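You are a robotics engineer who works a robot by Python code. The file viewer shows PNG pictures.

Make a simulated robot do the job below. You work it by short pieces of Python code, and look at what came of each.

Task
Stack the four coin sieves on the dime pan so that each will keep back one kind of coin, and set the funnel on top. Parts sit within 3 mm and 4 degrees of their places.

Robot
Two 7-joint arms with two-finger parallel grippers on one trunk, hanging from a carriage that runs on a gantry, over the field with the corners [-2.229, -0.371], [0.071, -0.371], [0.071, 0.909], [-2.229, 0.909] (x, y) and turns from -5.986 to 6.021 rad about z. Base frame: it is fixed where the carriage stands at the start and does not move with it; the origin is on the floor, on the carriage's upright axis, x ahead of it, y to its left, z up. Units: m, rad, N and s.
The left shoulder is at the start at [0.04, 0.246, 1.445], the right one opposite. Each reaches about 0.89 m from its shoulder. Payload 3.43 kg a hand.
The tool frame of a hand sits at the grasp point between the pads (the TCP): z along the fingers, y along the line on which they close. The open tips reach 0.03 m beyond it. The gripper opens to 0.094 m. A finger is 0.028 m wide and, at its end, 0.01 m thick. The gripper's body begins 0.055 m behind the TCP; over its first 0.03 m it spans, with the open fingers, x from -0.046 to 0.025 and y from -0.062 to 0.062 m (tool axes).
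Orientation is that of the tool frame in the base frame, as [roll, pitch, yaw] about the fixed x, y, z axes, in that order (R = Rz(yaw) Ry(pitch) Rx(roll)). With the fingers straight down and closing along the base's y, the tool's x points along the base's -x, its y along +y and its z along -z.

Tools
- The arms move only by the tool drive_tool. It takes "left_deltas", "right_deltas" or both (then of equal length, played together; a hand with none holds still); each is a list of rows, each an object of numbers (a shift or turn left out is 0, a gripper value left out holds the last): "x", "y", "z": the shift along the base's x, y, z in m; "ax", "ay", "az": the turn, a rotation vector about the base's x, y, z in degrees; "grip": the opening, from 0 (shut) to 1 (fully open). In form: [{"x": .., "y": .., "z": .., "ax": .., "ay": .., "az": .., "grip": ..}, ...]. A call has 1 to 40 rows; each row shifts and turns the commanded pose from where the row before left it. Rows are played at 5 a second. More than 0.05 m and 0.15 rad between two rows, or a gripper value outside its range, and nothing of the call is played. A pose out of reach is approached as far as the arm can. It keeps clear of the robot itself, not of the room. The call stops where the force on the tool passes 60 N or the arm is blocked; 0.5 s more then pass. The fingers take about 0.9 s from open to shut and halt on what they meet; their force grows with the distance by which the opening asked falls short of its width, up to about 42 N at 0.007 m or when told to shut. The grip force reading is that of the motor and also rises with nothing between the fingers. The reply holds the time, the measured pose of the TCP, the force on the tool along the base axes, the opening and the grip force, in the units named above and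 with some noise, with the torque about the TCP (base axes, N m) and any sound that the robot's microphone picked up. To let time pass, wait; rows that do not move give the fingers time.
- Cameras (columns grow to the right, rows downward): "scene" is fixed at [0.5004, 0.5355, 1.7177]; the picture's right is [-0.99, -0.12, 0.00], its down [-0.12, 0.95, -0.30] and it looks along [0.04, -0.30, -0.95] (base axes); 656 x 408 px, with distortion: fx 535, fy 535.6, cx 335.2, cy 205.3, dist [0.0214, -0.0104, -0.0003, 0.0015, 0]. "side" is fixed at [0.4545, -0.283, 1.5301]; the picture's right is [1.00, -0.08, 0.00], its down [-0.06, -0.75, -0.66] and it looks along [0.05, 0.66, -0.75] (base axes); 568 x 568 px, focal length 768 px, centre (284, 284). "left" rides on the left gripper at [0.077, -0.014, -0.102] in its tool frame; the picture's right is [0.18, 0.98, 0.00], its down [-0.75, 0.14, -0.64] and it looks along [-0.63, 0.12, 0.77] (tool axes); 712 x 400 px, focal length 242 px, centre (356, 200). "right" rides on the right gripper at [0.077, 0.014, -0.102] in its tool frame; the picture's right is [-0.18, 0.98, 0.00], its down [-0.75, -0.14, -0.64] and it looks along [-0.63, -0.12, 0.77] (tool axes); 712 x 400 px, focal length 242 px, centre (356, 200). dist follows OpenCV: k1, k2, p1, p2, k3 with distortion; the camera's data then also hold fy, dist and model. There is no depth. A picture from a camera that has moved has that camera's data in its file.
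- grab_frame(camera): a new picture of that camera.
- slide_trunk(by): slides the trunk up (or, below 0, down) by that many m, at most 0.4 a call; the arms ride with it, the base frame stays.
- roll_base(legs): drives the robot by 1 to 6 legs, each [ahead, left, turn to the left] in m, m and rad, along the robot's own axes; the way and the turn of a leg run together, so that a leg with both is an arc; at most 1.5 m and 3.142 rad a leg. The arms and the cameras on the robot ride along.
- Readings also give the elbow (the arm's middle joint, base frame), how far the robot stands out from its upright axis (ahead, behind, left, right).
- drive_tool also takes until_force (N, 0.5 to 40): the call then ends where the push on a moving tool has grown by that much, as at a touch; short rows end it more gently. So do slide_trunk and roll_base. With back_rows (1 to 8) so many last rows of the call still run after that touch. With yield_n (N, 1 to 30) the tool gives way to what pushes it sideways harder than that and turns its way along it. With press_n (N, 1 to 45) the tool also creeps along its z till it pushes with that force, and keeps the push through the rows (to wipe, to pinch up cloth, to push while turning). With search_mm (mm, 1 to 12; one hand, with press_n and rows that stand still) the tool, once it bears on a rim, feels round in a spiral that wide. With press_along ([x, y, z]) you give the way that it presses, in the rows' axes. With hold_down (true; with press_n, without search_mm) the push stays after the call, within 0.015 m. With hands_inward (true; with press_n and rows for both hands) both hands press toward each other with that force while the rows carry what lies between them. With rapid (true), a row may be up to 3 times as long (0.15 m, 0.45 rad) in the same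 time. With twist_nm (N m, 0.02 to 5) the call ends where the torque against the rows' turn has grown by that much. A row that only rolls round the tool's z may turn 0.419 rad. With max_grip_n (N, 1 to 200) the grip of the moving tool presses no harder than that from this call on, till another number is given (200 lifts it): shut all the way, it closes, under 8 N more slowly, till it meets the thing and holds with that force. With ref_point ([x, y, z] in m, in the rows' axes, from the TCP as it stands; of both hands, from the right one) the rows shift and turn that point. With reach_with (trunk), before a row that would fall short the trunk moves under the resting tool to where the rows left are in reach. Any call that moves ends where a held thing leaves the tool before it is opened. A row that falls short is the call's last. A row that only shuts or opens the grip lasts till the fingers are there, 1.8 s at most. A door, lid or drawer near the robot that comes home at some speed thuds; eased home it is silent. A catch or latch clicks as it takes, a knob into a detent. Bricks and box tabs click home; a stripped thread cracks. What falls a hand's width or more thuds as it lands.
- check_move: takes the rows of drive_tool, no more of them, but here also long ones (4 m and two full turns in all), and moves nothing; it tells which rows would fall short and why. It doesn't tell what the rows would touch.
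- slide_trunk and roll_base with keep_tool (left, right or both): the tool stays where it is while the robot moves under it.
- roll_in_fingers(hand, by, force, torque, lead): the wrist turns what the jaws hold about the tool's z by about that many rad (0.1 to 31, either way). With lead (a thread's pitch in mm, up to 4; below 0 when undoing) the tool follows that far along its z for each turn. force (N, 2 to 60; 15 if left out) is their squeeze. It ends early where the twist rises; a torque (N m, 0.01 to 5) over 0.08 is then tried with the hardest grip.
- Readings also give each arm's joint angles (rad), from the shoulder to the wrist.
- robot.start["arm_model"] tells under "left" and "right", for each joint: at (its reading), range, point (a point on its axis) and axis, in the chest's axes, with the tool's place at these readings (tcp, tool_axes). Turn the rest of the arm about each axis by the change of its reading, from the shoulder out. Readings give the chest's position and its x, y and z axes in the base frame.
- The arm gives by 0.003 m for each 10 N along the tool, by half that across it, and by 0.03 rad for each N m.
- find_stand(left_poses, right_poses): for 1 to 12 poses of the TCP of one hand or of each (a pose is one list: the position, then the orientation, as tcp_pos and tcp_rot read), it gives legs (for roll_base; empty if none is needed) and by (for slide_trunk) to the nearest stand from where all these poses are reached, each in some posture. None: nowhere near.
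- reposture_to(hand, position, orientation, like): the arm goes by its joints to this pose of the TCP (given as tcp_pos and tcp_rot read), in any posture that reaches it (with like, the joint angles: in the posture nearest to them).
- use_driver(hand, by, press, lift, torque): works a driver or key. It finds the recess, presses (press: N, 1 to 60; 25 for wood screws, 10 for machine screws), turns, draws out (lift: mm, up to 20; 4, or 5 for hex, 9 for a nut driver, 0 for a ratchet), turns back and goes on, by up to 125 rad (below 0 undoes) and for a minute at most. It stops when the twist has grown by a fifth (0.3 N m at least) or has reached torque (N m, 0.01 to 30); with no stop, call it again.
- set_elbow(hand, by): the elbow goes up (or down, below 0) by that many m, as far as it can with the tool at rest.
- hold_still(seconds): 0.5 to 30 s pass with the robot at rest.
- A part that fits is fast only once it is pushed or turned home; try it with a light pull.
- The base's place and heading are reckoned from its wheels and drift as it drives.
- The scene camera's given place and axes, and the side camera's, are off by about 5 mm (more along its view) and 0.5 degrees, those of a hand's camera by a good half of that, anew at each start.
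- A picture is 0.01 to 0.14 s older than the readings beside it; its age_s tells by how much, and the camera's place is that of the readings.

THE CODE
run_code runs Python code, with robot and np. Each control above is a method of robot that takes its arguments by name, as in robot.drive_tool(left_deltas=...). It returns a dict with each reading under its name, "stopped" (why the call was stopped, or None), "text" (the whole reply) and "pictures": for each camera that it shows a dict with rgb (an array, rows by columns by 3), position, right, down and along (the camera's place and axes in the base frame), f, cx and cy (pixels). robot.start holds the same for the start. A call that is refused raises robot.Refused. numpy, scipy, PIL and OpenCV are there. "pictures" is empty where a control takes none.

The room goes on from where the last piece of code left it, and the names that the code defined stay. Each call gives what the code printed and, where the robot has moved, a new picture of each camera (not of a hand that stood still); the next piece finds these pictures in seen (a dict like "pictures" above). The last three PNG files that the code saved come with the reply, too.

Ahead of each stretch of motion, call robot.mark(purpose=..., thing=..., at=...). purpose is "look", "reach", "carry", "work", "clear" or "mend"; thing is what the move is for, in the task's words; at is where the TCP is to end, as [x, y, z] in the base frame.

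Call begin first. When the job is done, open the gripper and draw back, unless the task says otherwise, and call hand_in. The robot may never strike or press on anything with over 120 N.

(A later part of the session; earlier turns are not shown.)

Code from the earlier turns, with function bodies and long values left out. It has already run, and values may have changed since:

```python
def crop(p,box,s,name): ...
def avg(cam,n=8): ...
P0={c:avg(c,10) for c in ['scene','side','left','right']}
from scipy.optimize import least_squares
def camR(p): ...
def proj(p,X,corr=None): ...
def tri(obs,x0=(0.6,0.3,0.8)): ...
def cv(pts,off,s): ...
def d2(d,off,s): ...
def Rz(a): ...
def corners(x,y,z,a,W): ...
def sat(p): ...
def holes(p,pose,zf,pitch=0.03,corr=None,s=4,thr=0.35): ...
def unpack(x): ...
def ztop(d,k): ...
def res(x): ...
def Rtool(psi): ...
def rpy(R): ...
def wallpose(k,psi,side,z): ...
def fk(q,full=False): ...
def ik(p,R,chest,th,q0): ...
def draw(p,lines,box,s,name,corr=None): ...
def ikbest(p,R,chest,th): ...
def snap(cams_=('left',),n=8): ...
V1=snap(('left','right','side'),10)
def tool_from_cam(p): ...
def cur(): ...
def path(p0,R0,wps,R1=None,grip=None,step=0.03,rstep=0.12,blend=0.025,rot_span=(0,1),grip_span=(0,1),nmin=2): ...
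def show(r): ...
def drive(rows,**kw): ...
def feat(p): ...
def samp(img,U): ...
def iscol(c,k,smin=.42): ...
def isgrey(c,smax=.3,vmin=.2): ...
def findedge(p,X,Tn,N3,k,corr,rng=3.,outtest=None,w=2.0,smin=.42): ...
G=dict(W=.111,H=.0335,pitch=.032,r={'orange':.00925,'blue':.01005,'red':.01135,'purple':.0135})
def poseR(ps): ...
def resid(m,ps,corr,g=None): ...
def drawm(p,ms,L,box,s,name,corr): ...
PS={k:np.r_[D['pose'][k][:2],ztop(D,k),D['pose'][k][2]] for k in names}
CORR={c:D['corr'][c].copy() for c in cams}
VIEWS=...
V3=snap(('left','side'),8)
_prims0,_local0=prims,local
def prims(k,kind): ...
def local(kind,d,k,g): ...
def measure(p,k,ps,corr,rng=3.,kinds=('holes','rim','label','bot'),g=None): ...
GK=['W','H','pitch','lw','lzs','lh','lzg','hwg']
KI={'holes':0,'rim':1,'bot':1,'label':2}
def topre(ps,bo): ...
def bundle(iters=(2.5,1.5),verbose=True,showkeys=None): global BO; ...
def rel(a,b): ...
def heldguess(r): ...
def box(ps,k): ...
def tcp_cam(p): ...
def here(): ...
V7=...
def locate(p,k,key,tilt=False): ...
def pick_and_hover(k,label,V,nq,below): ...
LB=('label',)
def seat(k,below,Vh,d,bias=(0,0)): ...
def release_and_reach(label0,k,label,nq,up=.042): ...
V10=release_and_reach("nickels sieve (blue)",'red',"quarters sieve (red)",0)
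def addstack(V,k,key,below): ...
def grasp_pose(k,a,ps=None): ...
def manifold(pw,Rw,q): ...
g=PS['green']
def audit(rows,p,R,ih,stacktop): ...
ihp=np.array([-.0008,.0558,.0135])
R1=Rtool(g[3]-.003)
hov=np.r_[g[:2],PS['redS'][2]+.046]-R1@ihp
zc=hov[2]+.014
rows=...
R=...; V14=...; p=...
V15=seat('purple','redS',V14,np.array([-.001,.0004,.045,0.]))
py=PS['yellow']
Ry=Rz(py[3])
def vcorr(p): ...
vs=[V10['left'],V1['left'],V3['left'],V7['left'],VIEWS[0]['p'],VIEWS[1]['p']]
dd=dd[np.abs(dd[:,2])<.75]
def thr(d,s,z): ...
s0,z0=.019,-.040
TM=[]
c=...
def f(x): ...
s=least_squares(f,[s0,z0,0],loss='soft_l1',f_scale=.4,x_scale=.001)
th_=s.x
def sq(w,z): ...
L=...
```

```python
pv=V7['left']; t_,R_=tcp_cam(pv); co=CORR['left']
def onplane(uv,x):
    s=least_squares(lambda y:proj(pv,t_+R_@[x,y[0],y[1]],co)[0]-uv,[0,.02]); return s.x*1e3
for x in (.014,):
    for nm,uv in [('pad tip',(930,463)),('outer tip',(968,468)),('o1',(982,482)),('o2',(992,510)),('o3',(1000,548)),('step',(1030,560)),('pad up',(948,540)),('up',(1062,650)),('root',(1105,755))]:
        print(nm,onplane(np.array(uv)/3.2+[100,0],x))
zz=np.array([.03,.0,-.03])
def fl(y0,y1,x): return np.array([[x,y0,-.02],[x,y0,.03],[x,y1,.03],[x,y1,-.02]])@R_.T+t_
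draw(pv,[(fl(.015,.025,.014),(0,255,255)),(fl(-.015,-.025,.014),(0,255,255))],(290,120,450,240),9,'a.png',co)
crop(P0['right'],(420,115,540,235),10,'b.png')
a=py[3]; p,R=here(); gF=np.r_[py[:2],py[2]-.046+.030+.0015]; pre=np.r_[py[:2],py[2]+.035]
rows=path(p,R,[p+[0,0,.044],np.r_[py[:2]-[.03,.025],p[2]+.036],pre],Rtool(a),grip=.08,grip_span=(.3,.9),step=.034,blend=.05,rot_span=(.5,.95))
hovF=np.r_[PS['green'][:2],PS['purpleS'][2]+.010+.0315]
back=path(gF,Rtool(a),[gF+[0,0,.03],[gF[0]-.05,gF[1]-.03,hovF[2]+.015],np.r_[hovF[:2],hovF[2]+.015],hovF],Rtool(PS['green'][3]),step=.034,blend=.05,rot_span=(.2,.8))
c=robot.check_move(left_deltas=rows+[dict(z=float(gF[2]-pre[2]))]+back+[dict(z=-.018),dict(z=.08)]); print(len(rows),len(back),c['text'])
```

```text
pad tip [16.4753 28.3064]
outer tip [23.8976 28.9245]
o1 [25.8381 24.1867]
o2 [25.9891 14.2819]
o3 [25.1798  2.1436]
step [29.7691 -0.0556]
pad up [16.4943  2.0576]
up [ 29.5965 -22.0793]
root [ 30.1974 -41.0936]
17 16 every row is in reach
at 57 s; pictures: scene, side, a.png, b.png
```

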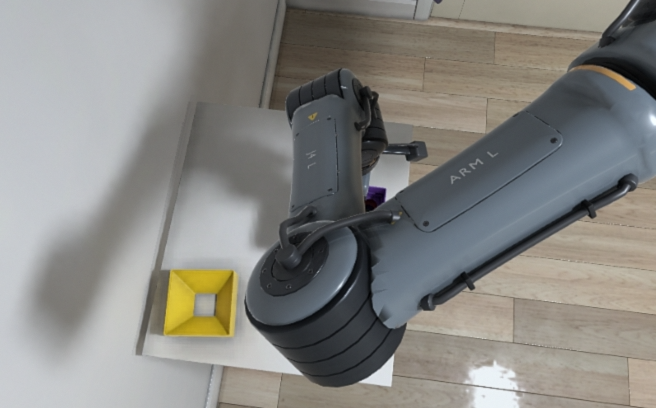

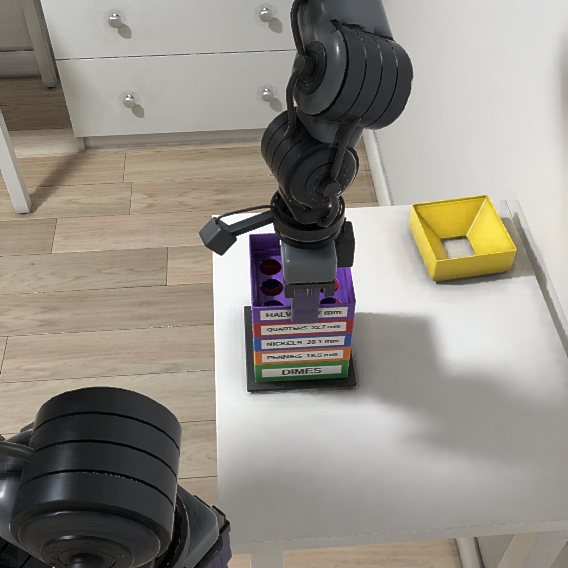

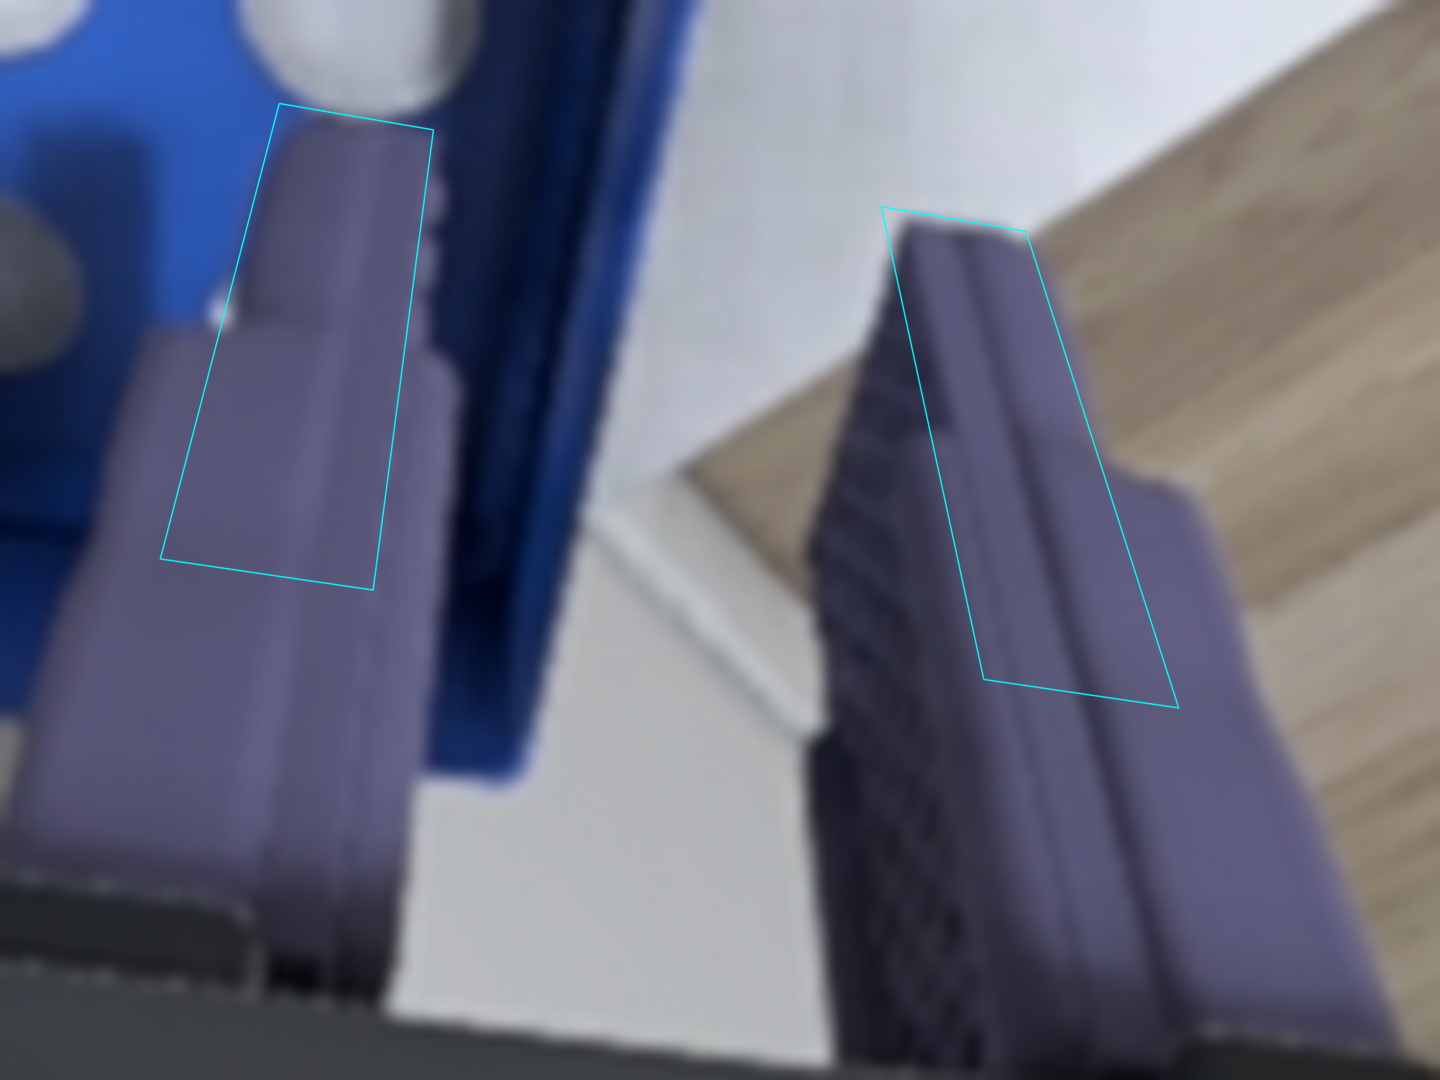

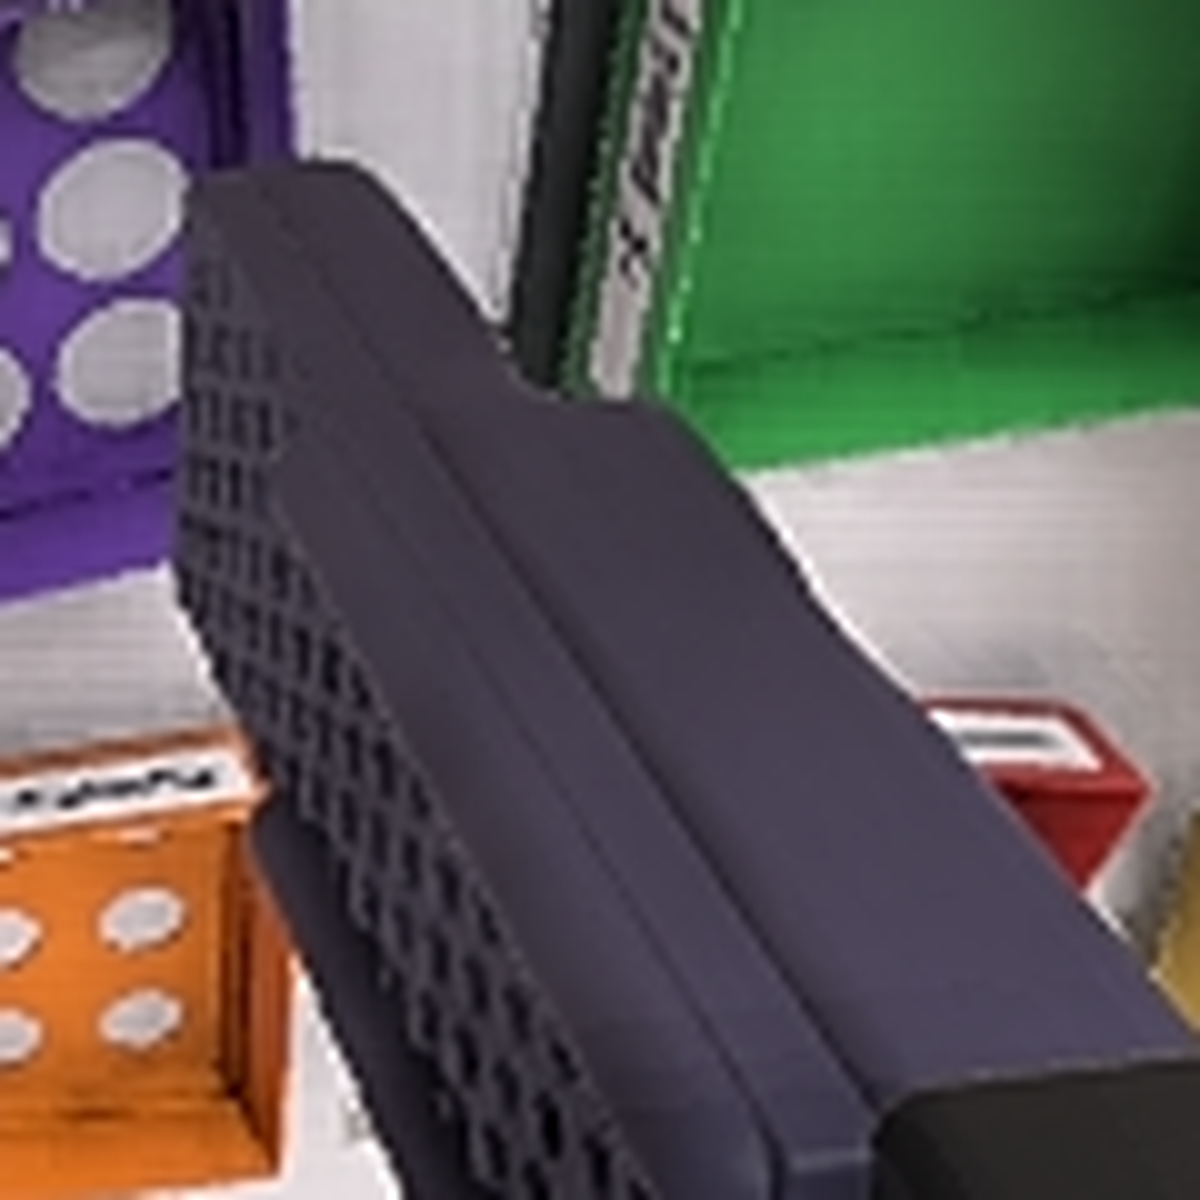

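```python
robot.mark(purpose="clear",thing="halves sieve (purple)",at=p.tolist())
r=drive([dict(grip=.32)])
rows=path(p,R,[p+[0,0,.044],np.r_[py[:2]-[.03,.025],p[2]+.036],pre],Rtool(a),grip=.08,grip_span=(.3,.9),step=.034,blend=.05,rot_span=(.5,.95))
robot.mark(purpose="reach",thing="funnel",at=gF.tolist())
r=drive(rows); print(pre,here()[0])
V16=snap(('left','side'),8); V16['r']=r
L=[(sq(G['W'],0),(0,255,255)),(sq(2*th_[0],th_[1]),(255,0,255)),(sq(G['W'],-.038),(0,160,0))]
draw(V16['left'],L,(200,0,540,240),4,'a.png',CORR['left'])
crop(V16['side'],(220,200,400,410),6,'b.png')
```

```text
t 57.6 stop None p [0.5154 0.239  0.9095] tilt/yaw [-0.03  0.11 -0.89] F [0.3, 0.0, 0.1] T [0.02, 0.03, -0.03] gap 0.0299 gf 0.1 q [0.461, 1.415, -1.196, 2.105, -0.977, -0.471, 2.81] chest z 1.3941
["left joints allow a turn about the tool's z of: [5.76, -0.175]"]
t 61.6 stop None p [0.7555 0.4449 0.8295] tilt/yaw [0.09 0.17 6.22] F [-0.1, 0.5, -0.7] T [-0.01, -0.02, 0.01] gap 0.0069 gf 0.0 q [0.48, 1.213, -1.155, 0.822, -0.878, 0.164, 2.012] chest z 1.3941
["left joints allow a turn about the tool's z of: [5.585, -5.411]"]
[0.7553 0.4469 0.8304] [0.755  0.4456 0.8302]
at 62 s; pictures: scene, left, side, a.png, b.png
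```

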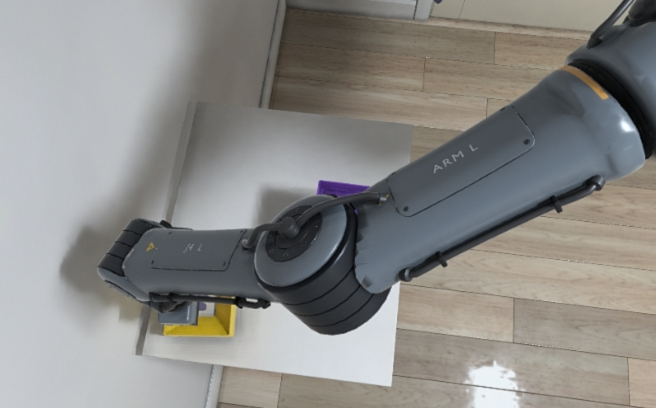

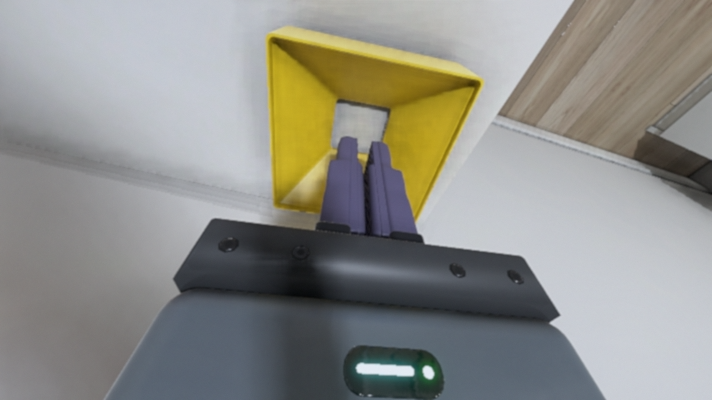

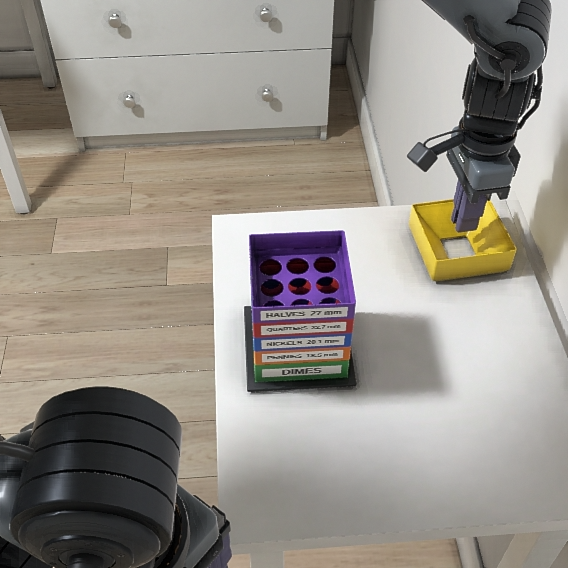

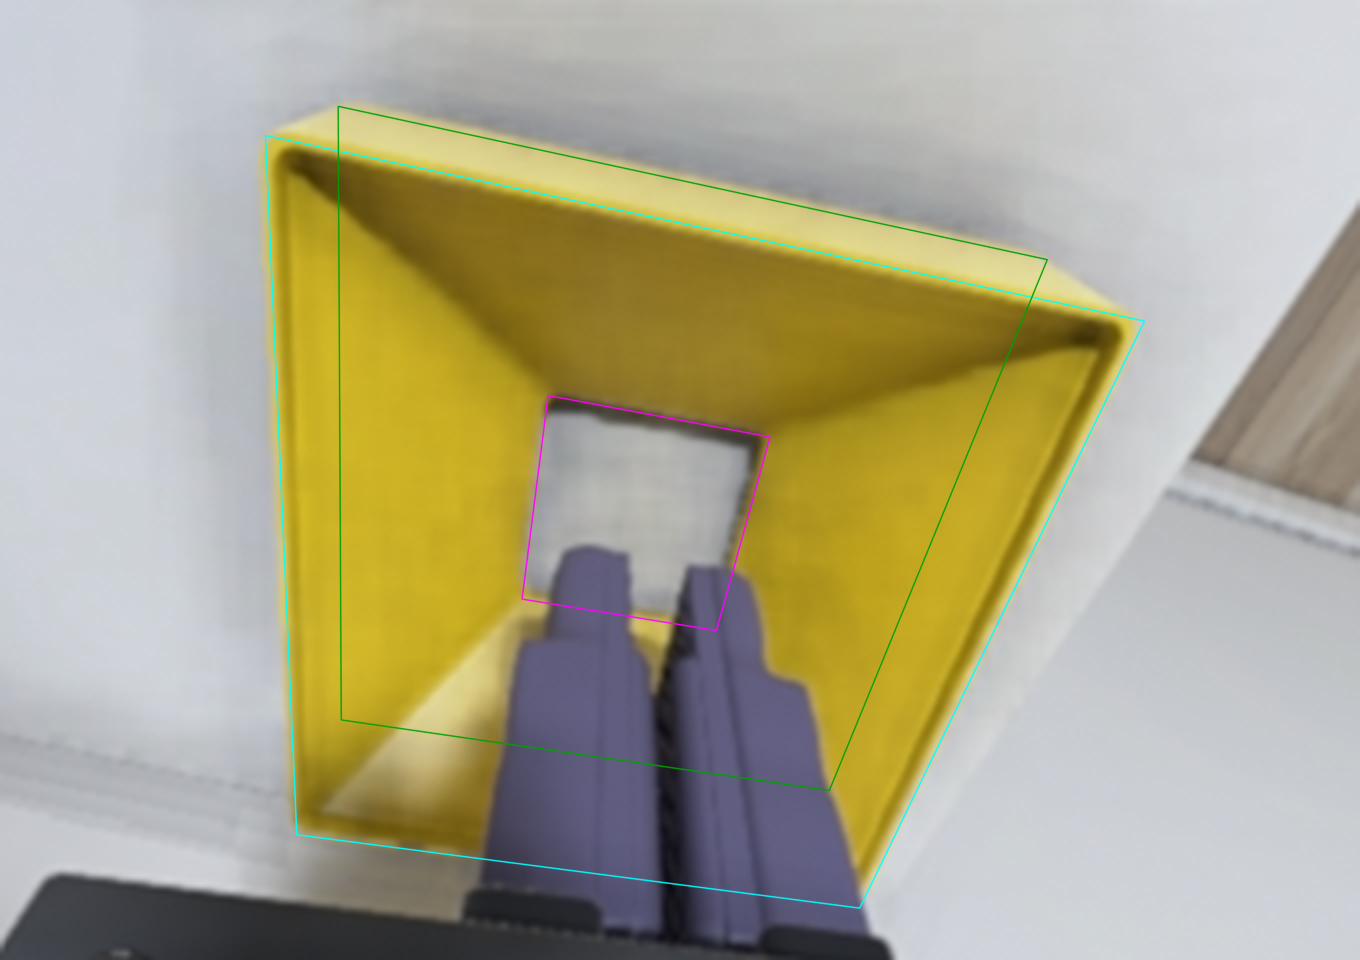

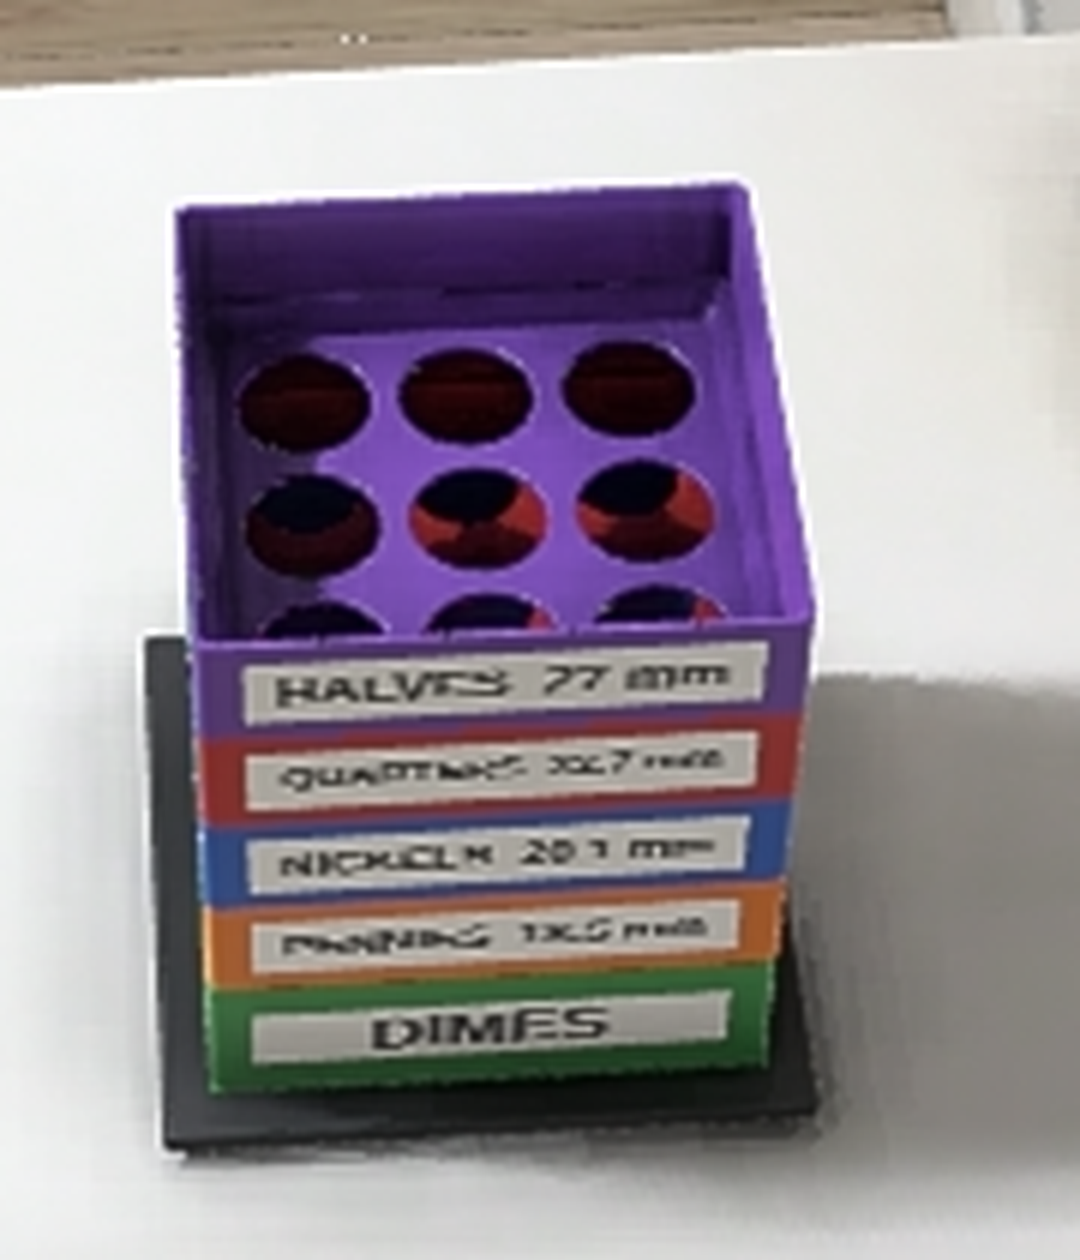

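```python
_prims1,_local1,_measure1=prims,local,measure
G.update(ts=.0203,tz=-.040); KI['throat']=0
def prims(k,kind): return dd if kind=='throat' else _prims1(k,kind)
def local(kind,d,k,g):
    if kind=='throat':
        t=np.c_[-d[:,1],d[:,0]]; z=np.zeros(len(d)); return np.c_[(d[:,:2]+t*d[:,2:3])*g['ts'],z+g['tz']],np.c_[t,z],-np.c_[d[:,:2],z]
    return _local1(kind,d,k,g)
def measure(p,k,ps,corr,rng=3.,kinds=('holes','rim','label','bot'),g=None):
    out=_measure1(p,k,ps,corr,rng,kinds,g)
    if k=='yellow':
        g=g or G; R=poseR(ps); c=(np.array(p['position'])-ps[:3])@R
        for kind in('throat','bot'):
            d=prims(k,kind); Xl,Tn,N=local(kind,d,k,g)
            if kind=='throat':
                t=(0-Xl[:,2])/(c[2]-Xl[:,2]); Y=Xl+(c-Xl)*t[:,None]; keep=np.abs(Y[:,:2]).max(1)<.051
            else: keep=((c-Xl)[:,:2]*d[:,:2]).sum(1)>.004
            X=Xl@R.T+ps[:3]; keep&=((X-p['position'])@camR(p)[2])>.03
            if keep.sum()==0: continue
            M,n,ok=findedge(p,X[keep],(Tn@R.T)[keep],(N@R.T)[keep],k,corr,rng,outtest=lambda C:~iscol(C,k,.25 if kind=='bot' else .4),smin=.3)
            if ok.sum(): out.append(dict(p=p,k=k,kind=kind,d=d[keep][ok],M=M[ok],n=n[ok]))
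    return out
GK=GK+['ts','tz','hwy']
VIEWS.append(dict(p=V16['left'],m={'yellow':'yellow'},e=np.zeros(6)))
VIEWS.append(dict(p=V16['side'],m={'yellow':'yellow','purple':'purpleS','green':'green',**{b:b+'S' for b in['orange','blue','red']}},kinds={'green':('label','bot'),'orange':LB,'blue':LB,'red':LB},e=np.zeros(6)))
MS=bundle((3,1.5),showkeys=['green','purpleS','yellow']); rel('purpleS','green')
ps,n,med=locate(V16['left'],'yellow','yellow'); print('seen',ps,n,med); assert n>80 and med<.5
p,R=here(); gF=np.r_[ps[:2]+[0,-.0005],ps[2]-.046+.030+.001]; dv=gF-p; print(dv)
robot.mark(purpose="reach",thing="funnel",at=gF.tolist())
rest=-dv[2]-.006; n=int(np.ceil(rest/.005))
rows=[dict(z=-rest/n) for _ in range(n)]+[dict(z=-.002),dict(z=-.0015),dict(z=-.0015),dict(z=-.001)]
rows[0].update(x=float(dv[0]),y=float(dv[1]))
r=drive(rows,until_force=3); print(here()[0],gF)
V17=snap(('left',),8); V17['r']=r
draw(V17['left'],box(PS['yellow'],'yellow'),(180,0,580,270),3.6,'a.png',CORR['left'])
```

```text
n 14300 med px 0.1774652698745208
scene [ 1.3398 -3.5771 -6.2218] [ 0.187   0.5023 -0.2525] bias [ 0.0196 -0.1575  0.    ] sd [1.8472 1.914  1.4978]
side [-1.097   0.7011 -1.2284] [-0.1248 -0.0015  0.119 ] bias [ 0.3004 -0.3822 -0.1577] sd [0.8814 1.1141 1.2285]
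left [-1.9881  0.4381 -0.5432] [ 0.0566  0.1466 -0.0847] bias [ 0.3827 -0.5524 -0.4414] sd [0.4373 0.917  1.1   ]
right [-1.3897 -1.7818  0.444 ] [-0.0831  0.0596  0.1147] bias [ 0.2322 -0.2761 -0.1363] sd [0.7442 1.1021 1.2424]
green [0.5158 0.2943 0.7933] [-0.6691] sd [0.4375 0.4493 1.3844]
purpleS [0.5165 0.2951 0.8971] [-0.7771  0.1499  0.1633] sd [0.4494 0.544  1.4206]
yellow [0.7551 0.4465 0.7953] [6.2753] sd [0.5134 0.5232 1.3862]
e [[-0.15, 0.16, 0.23, 0.02, 0.03, -0.0], [-0.48, -0.13, 0.43, -0.01, 0.07, 0.03], [0.26, 0.43, 0.07, 0.05, -0.05, -0.03]]
[ 0.0011 -0.0004  0.0005] {'W': 0.1124, 'H': 0.0328, 'pitch': 0.0321, 'lw': 0.0942, 'lzs': -0.0129, 'lh': 0.016, 'lzg': -0.0168, 'hwg': 0.0357, 'ts': 0.0204, 'tz': -0.0397, 'hwy': 0.0395}
purpleS - green mm [  0.7216   0.73   103.8742] deg -0.11 sd [0.1509 0.355  0.4224] 0.12
seen [0.7548 0.4459 0.7949 0.1093] 145 0.3237711750087323
[-0.0002 -0.0002 -0.0502]
t 64.8 stop stopped in row 13 (left hand): the force on the tool changed by as much as was asked; the commanded pose now lies on the row's line, as far along as the tool got p [0.7563 0.4457 0.7801] tilt/yaw [0.21 0.06 6.22] F [0.7, 0.7, 0.6] T [0.05, 0.0, 0.01] gap 0.0069 gf 0.0 q [0.559, 1.009, -1.312, 0.483, -0.815, 0.288, 1.941] chest z 1.3943
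["left joints allow a turn about the tool's z of: [5.76, -1.396]", "stopped in row 13 (left hand): the force on the tool changed by as much as was asked; the commanded pose now lies on the row's line, as far along as the tool got"]
[0.7549 0.4464 0.7809] [0.7548 0.4454 0.7799]
at 65 s; pictures: scene, left, side, a.png
```

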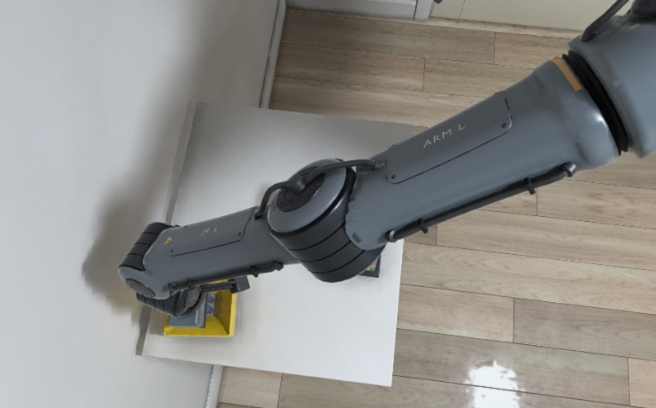

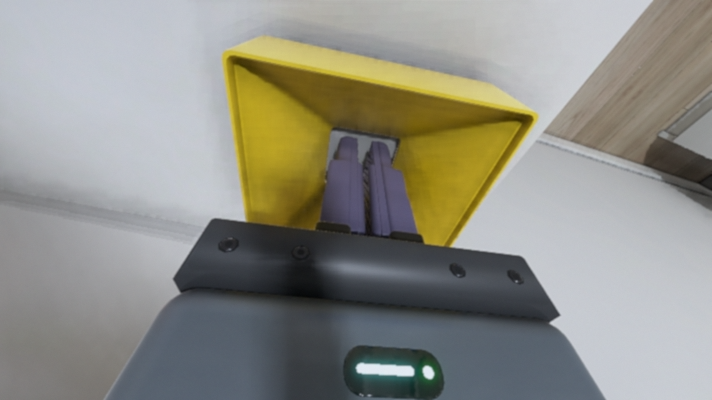

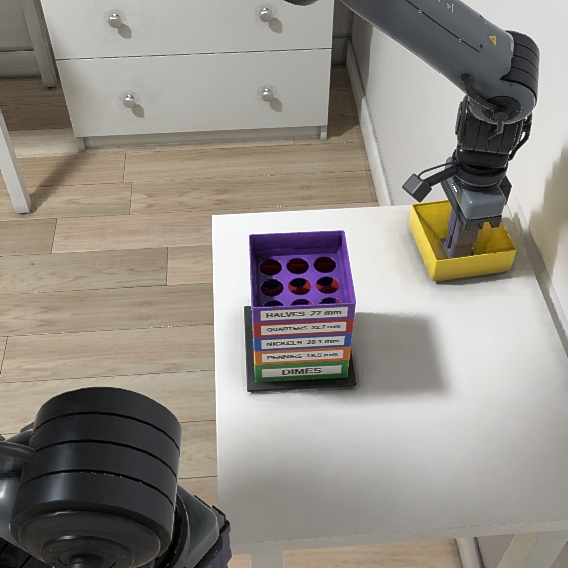

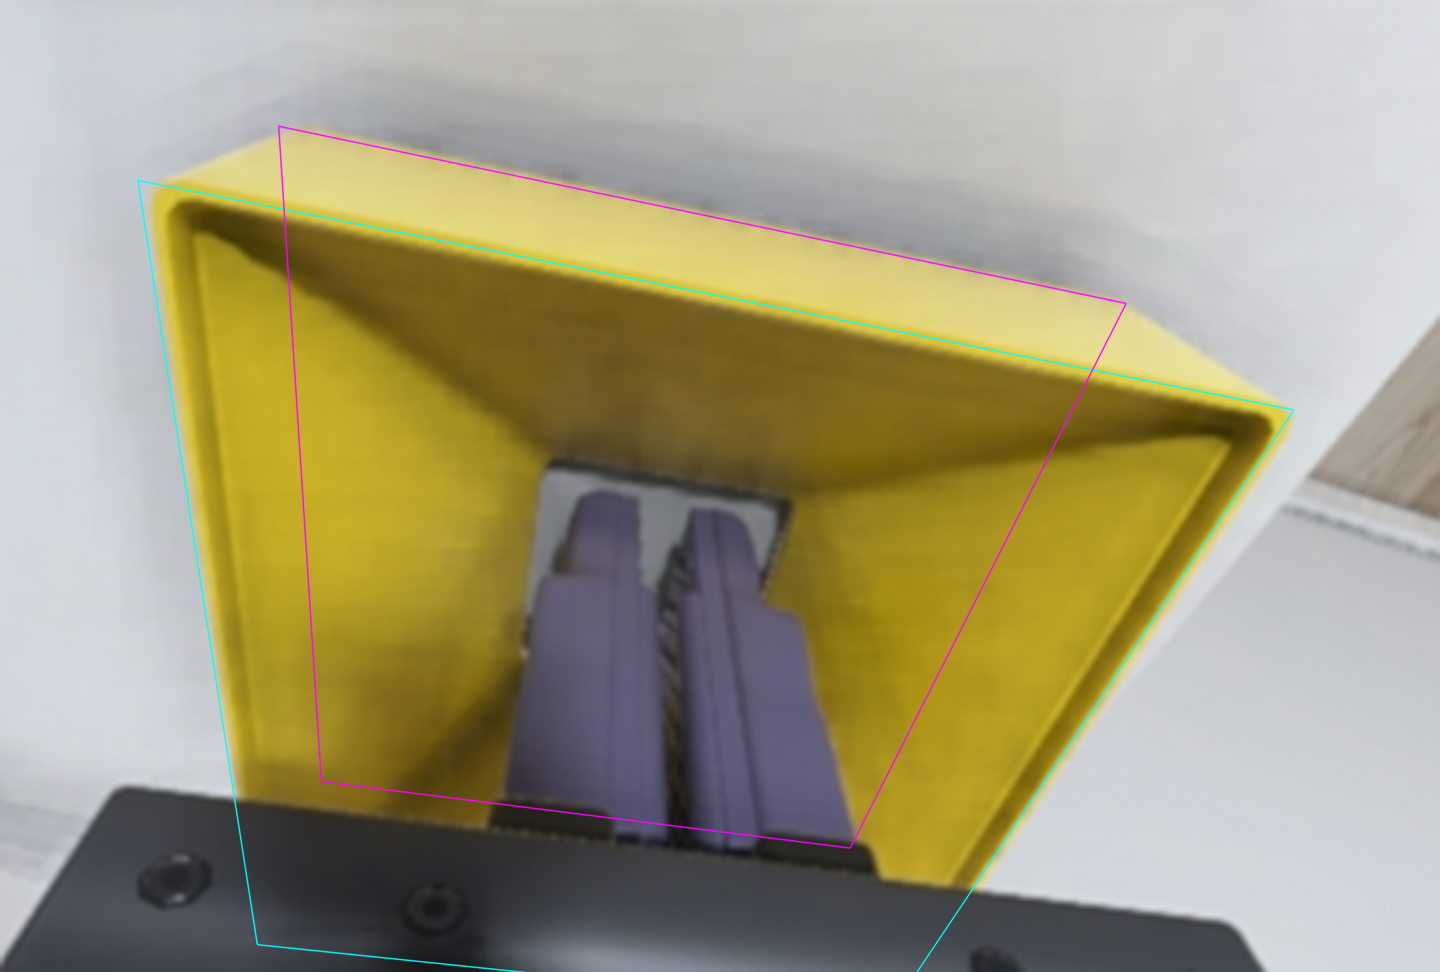

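```python
r=drive([dict(z=.0005,grip=.15),dict(grip=.21),dict(grip=.27),dict(),dict(),dict()])
V18=snap(('left',),8); V18['r']=r
draw(V18['left'],box(PS['yellow'],'yellow'),(180,0,580,270),3.6,'a.png',CORR['left'])
```

```text
t 71.4 stop None p [0.7559 0.4467 0.7805] tilt/yaw [0.21 0.17 6.22] F [0.0, 0.6, -0.8] T [0.01, 0.01, 0.01] gap 0.0211 gf 0.0 q [0.557, 1.016, -1.309, 0.494, -0.817, 0.283, 1.943] chest z 1.3943
["left joints allow a turn about the tool's z of: [5.76, -1.396]"]
at 71 s; pictures: scene, left, side, a.png
```

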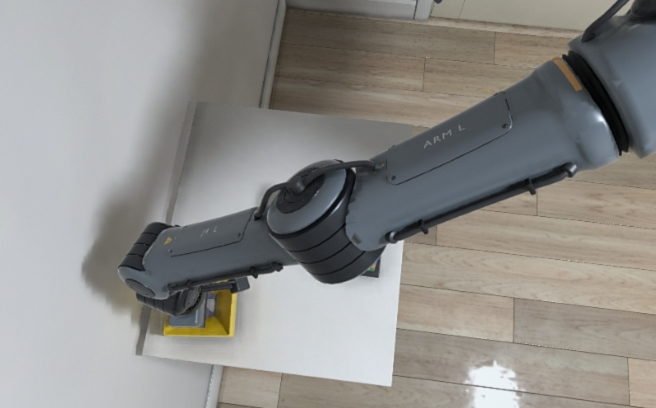

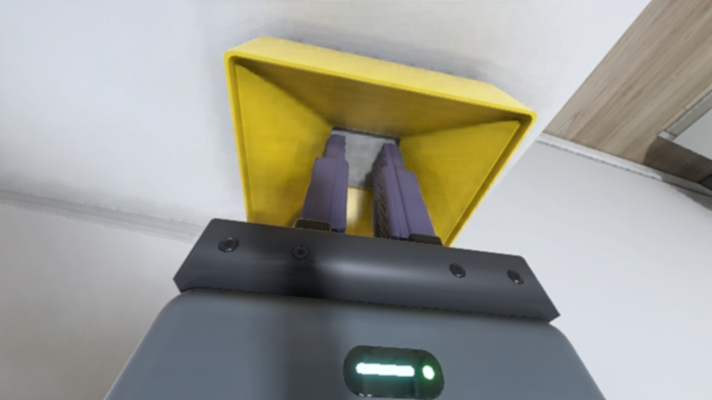

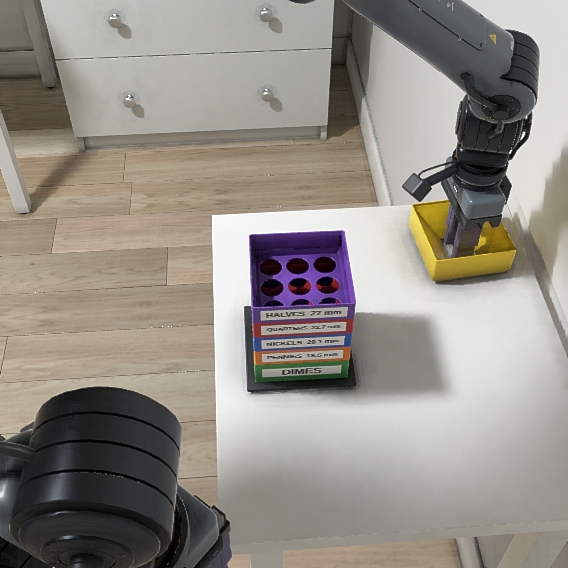

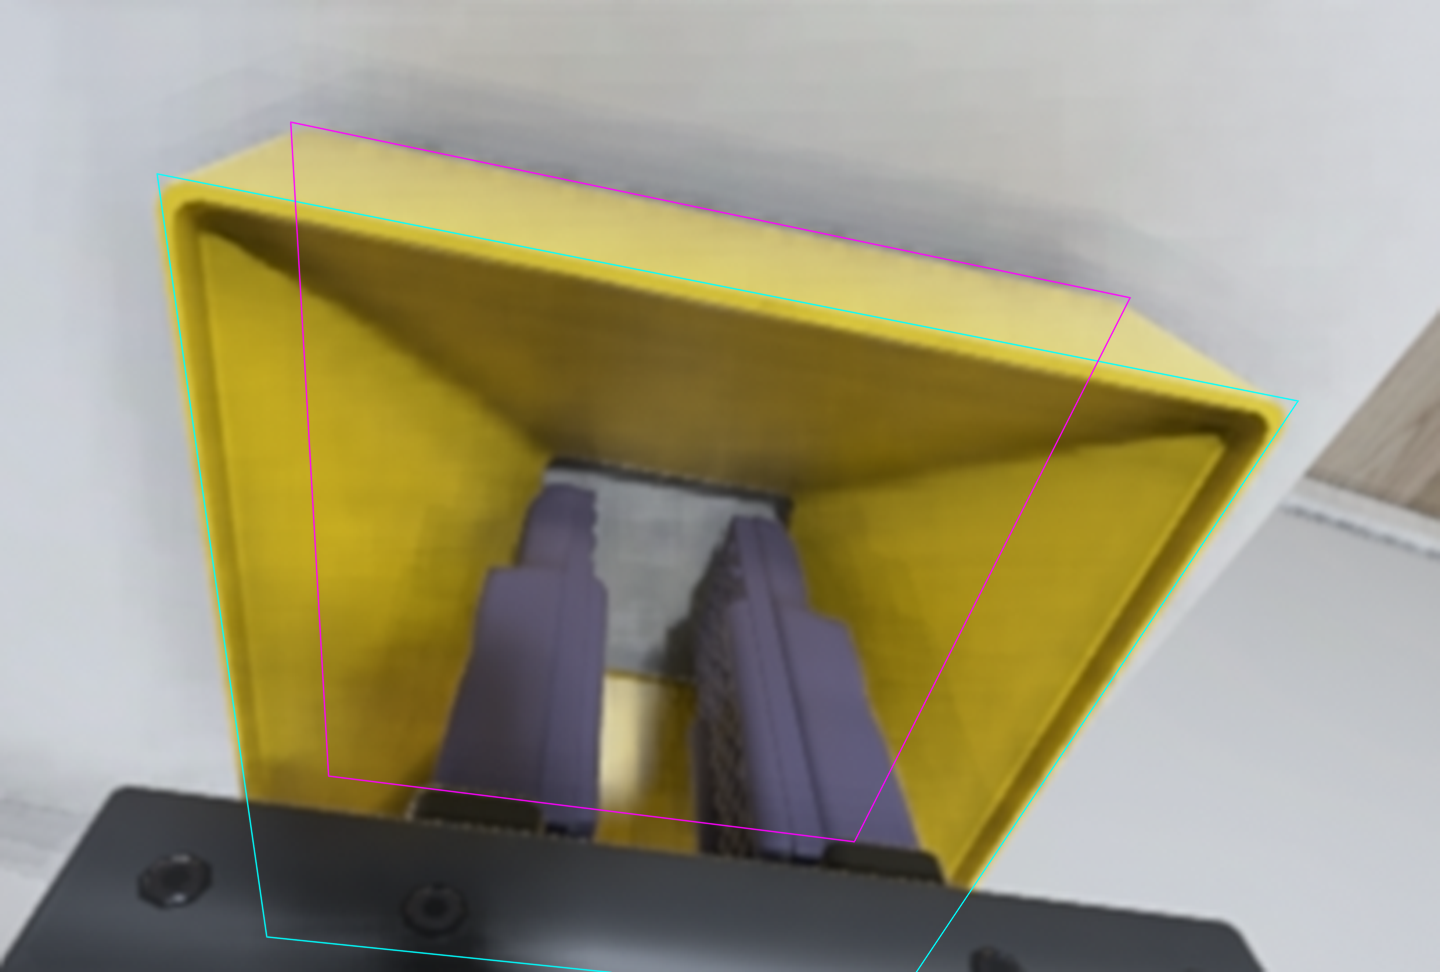

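```python
robot.mark(purpose="carry",thing="funnel onto the stack",at=[.5165,.295,.9215])
r=drive([dict(z=.004),dict(z=.008),dict(z=.011),dict(z=.007)])
V19=snap(('left','side'),8); V19['r']=r
for V in (V18,V19):
    p,R=tcp_cam(V['left']); ph,n,med=locate(V['left'],'yellow',np.r_[p[:2],p[2]+.0145,PS['yellow'][3]],True)
    print(ph[:3],np.degrees(ph[3:]),n,med,'in hand',R.T@(ph[:3]-p))
print('picture change in the funnel',np.abs(V19['left']['rgbf']-V18['left']['rgbf'])[70:200,250:480].mean())
crop(V19['left'],(180,0,580,270),3.6,'a.png'); crop(V19['side'],(390,150,550,300),6,'b.png')
```

```text
t 72.7 stop None p [0.7556 0.4447 0.8111] tilt/yaw [0.21 0.06 6.22] F [-0.5, -0.5, -0.2] T [-0.02, 0.02, 0.0] gap 0.0211 gf 0.0 q [0.513, 1.152, -1.223, 0.724, -0.848, 0.201, 1.997] chest z 1.3943
["left joints allow a turn about the tool's z of: [5.585, -5.411]"]
[0.7549 0.4472 0.7968] [ 5.7679 -2.6965 -0.1749] 104 0.23314467269034053 in hand [ 0.0005  0.002  -0.0144]
[0.7547 0.4467 0.8243] [6.3263 0.3427 0.3508] 106 0.25655336935981843 in hand [-0.      0.0003 -0.013 ]
picture change in the funnel 7.0754137
at 73 s; pictures: scene, left, side, a.png, b.png
```

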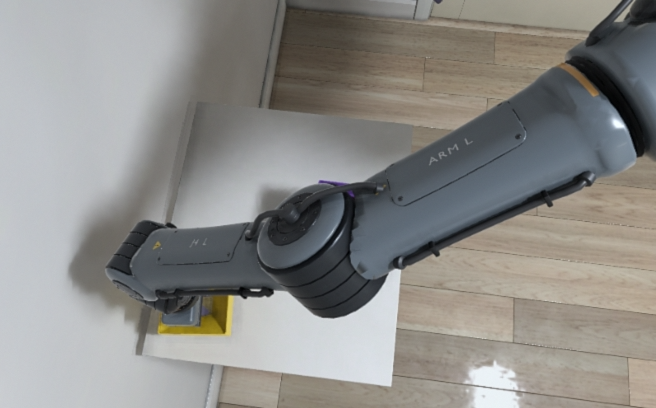

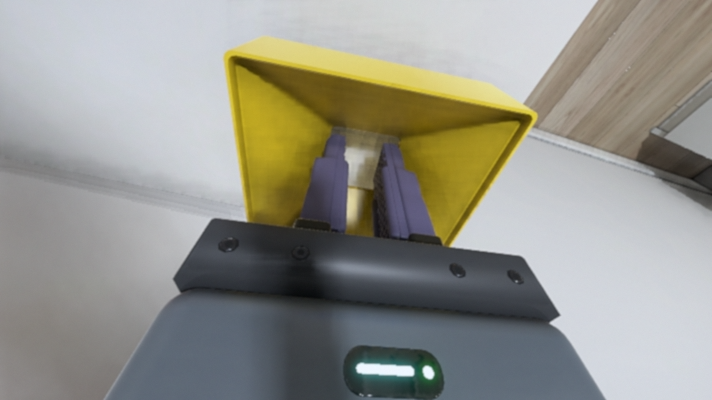

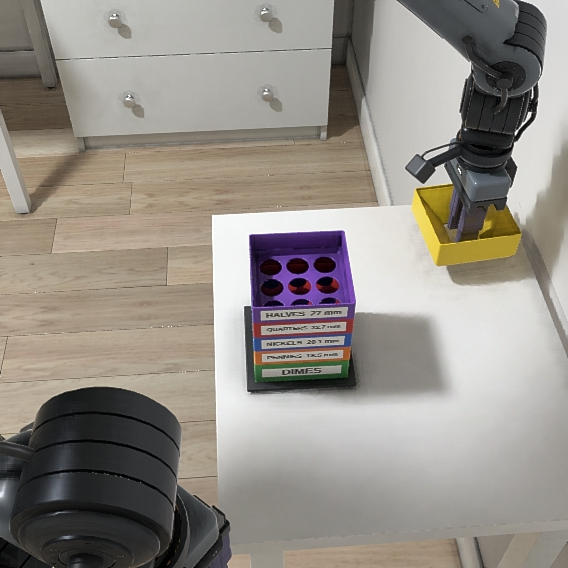

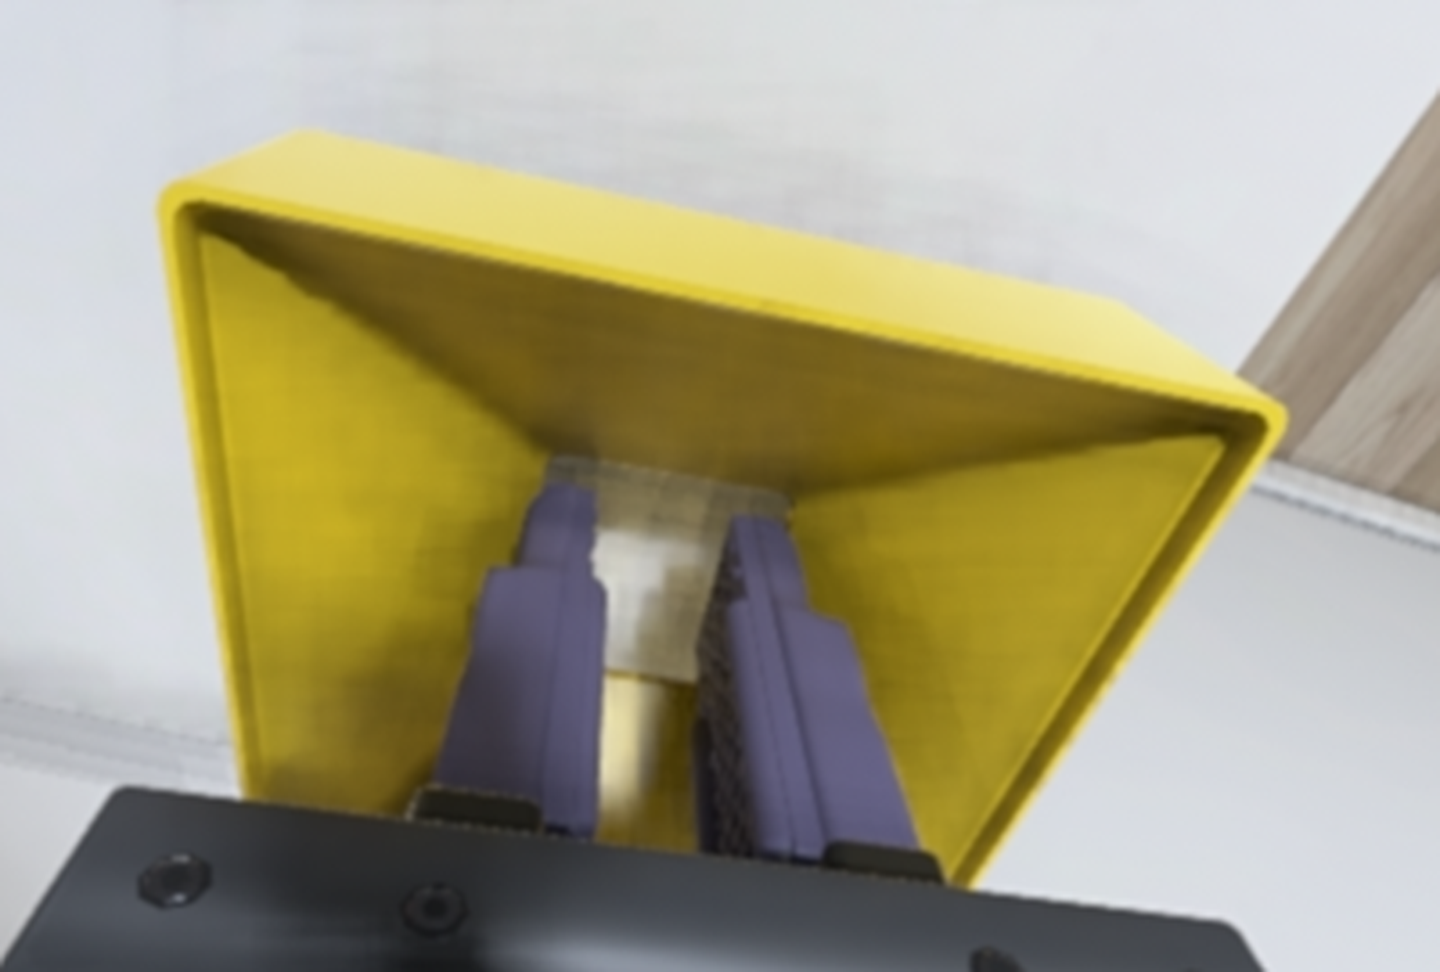

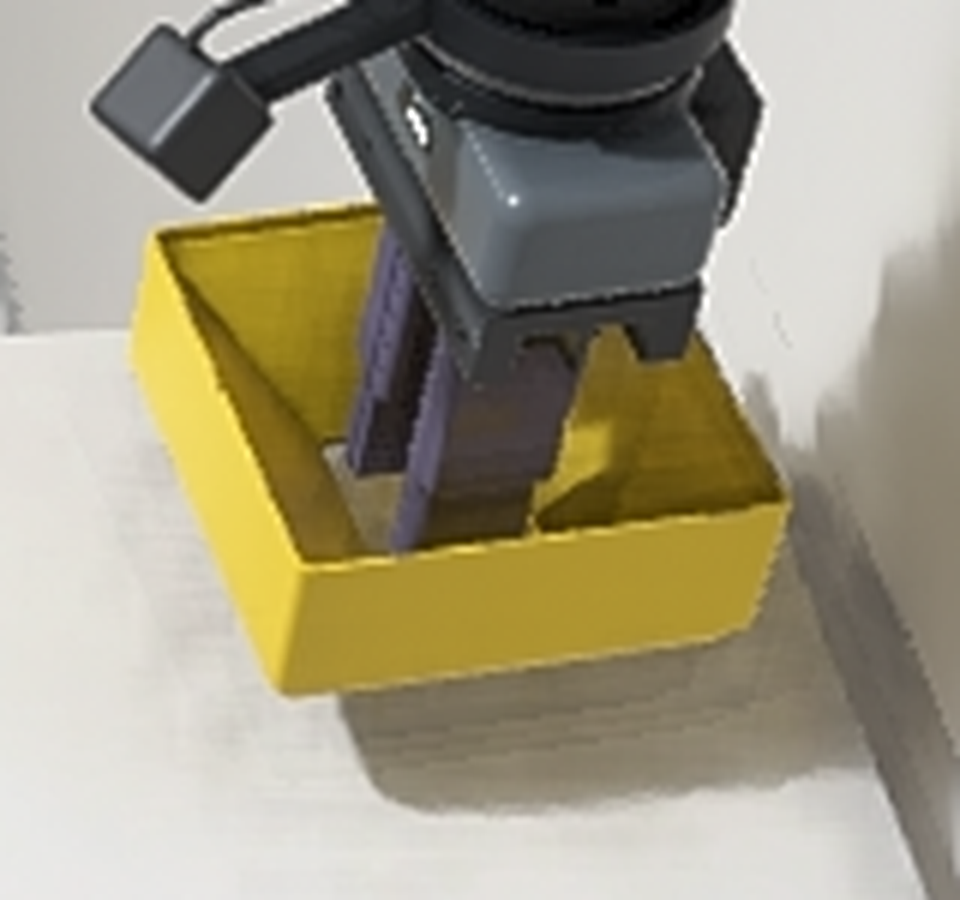

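```python
p,R=here(); g=PS['green']; ihF=np.array([0,.0004,-.0138]); R1=Rtool(g[3])
hov=np.r_[(g[:2]+PS['purpleS'][:2])/2,PS['purpleS'][2]+.046+.010]-R1@ihF; zc=hov[2]+.014
rows=path(p,R,[[p[0]-.045,p[1]-.028,zc],np.r_[hov[:2],zc],hov],R1,step=.028,blend=.05,rot_span=(.2,.8))
c=robot.check_move(left_deltas=rows+[dict(z=-.018),dict(z=.075)]); print(len(rows),c['text'])
if 'every row' in c['text']:
    r=drive(rows); V20=snap(('left','side'),8); V20['r']=r; p,R=tcp_cam(V20['left']); print(hov,p)
    PS['yellowH']=np.r_[p+R@ihF,g[3],0,0]
    addstack(V20,'yellow','yellowH',['orange','blue','red','purple'])
    MS=bundle((3,1.5),verbose=False); d=rel('yellowH','purpleS'); dg=rel('yellowH','green'); print(np.degrees(PS['yellowH'][3:]), R.T@(PS['yellowH'][:3]-p))
    L=box(PS['yellowH'],'yellow')+box(PS['purpleS'],'purple')
    drawm(V20['left'],MS,L,(200,0,560,270),4,'a.png',CORR['left']+VIEWS[-2]['e']); drawm(V20['side'],MS,L,(230,175,375,400),6,'b.png',CORR['side'])
```

```text
18 every row is in reach
t 76.6 stop None p [0.5141 0.2946 0.9375] tilt/yaw [-0.03 -0.06 -0.89] F [0.1, -0.5, -0.3] T [-0.01, 0.02, 0.0] gap 0.0211 gf 0.0 q [0.339, 1.632, -1.157, 2.192, -0.827, -0.386, 2.723] chest z 1.3943
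["left joints allow a turn about the tool's z of: [5.585, -0.175]"]
[0.5161 0.2943 0.9393] [0.5159 0.2937 0.9402]
yellowH - purpleS mm [-0.9284 -1.1098 55.9365] deg -0.18 sd [0.2085 0.4483 0.4997] 0.17
yellowH - green mm [ -0.1921  -0.3945 159.7721] deg -0.26 sd [0.218  0.3674 0.4102] 0.16
[-0.9405  0.1335  0.2283] [ 0.0002  0.0001 -0.0128]
at 77 s; pictures: scene, left, side, a.png, b.png
```

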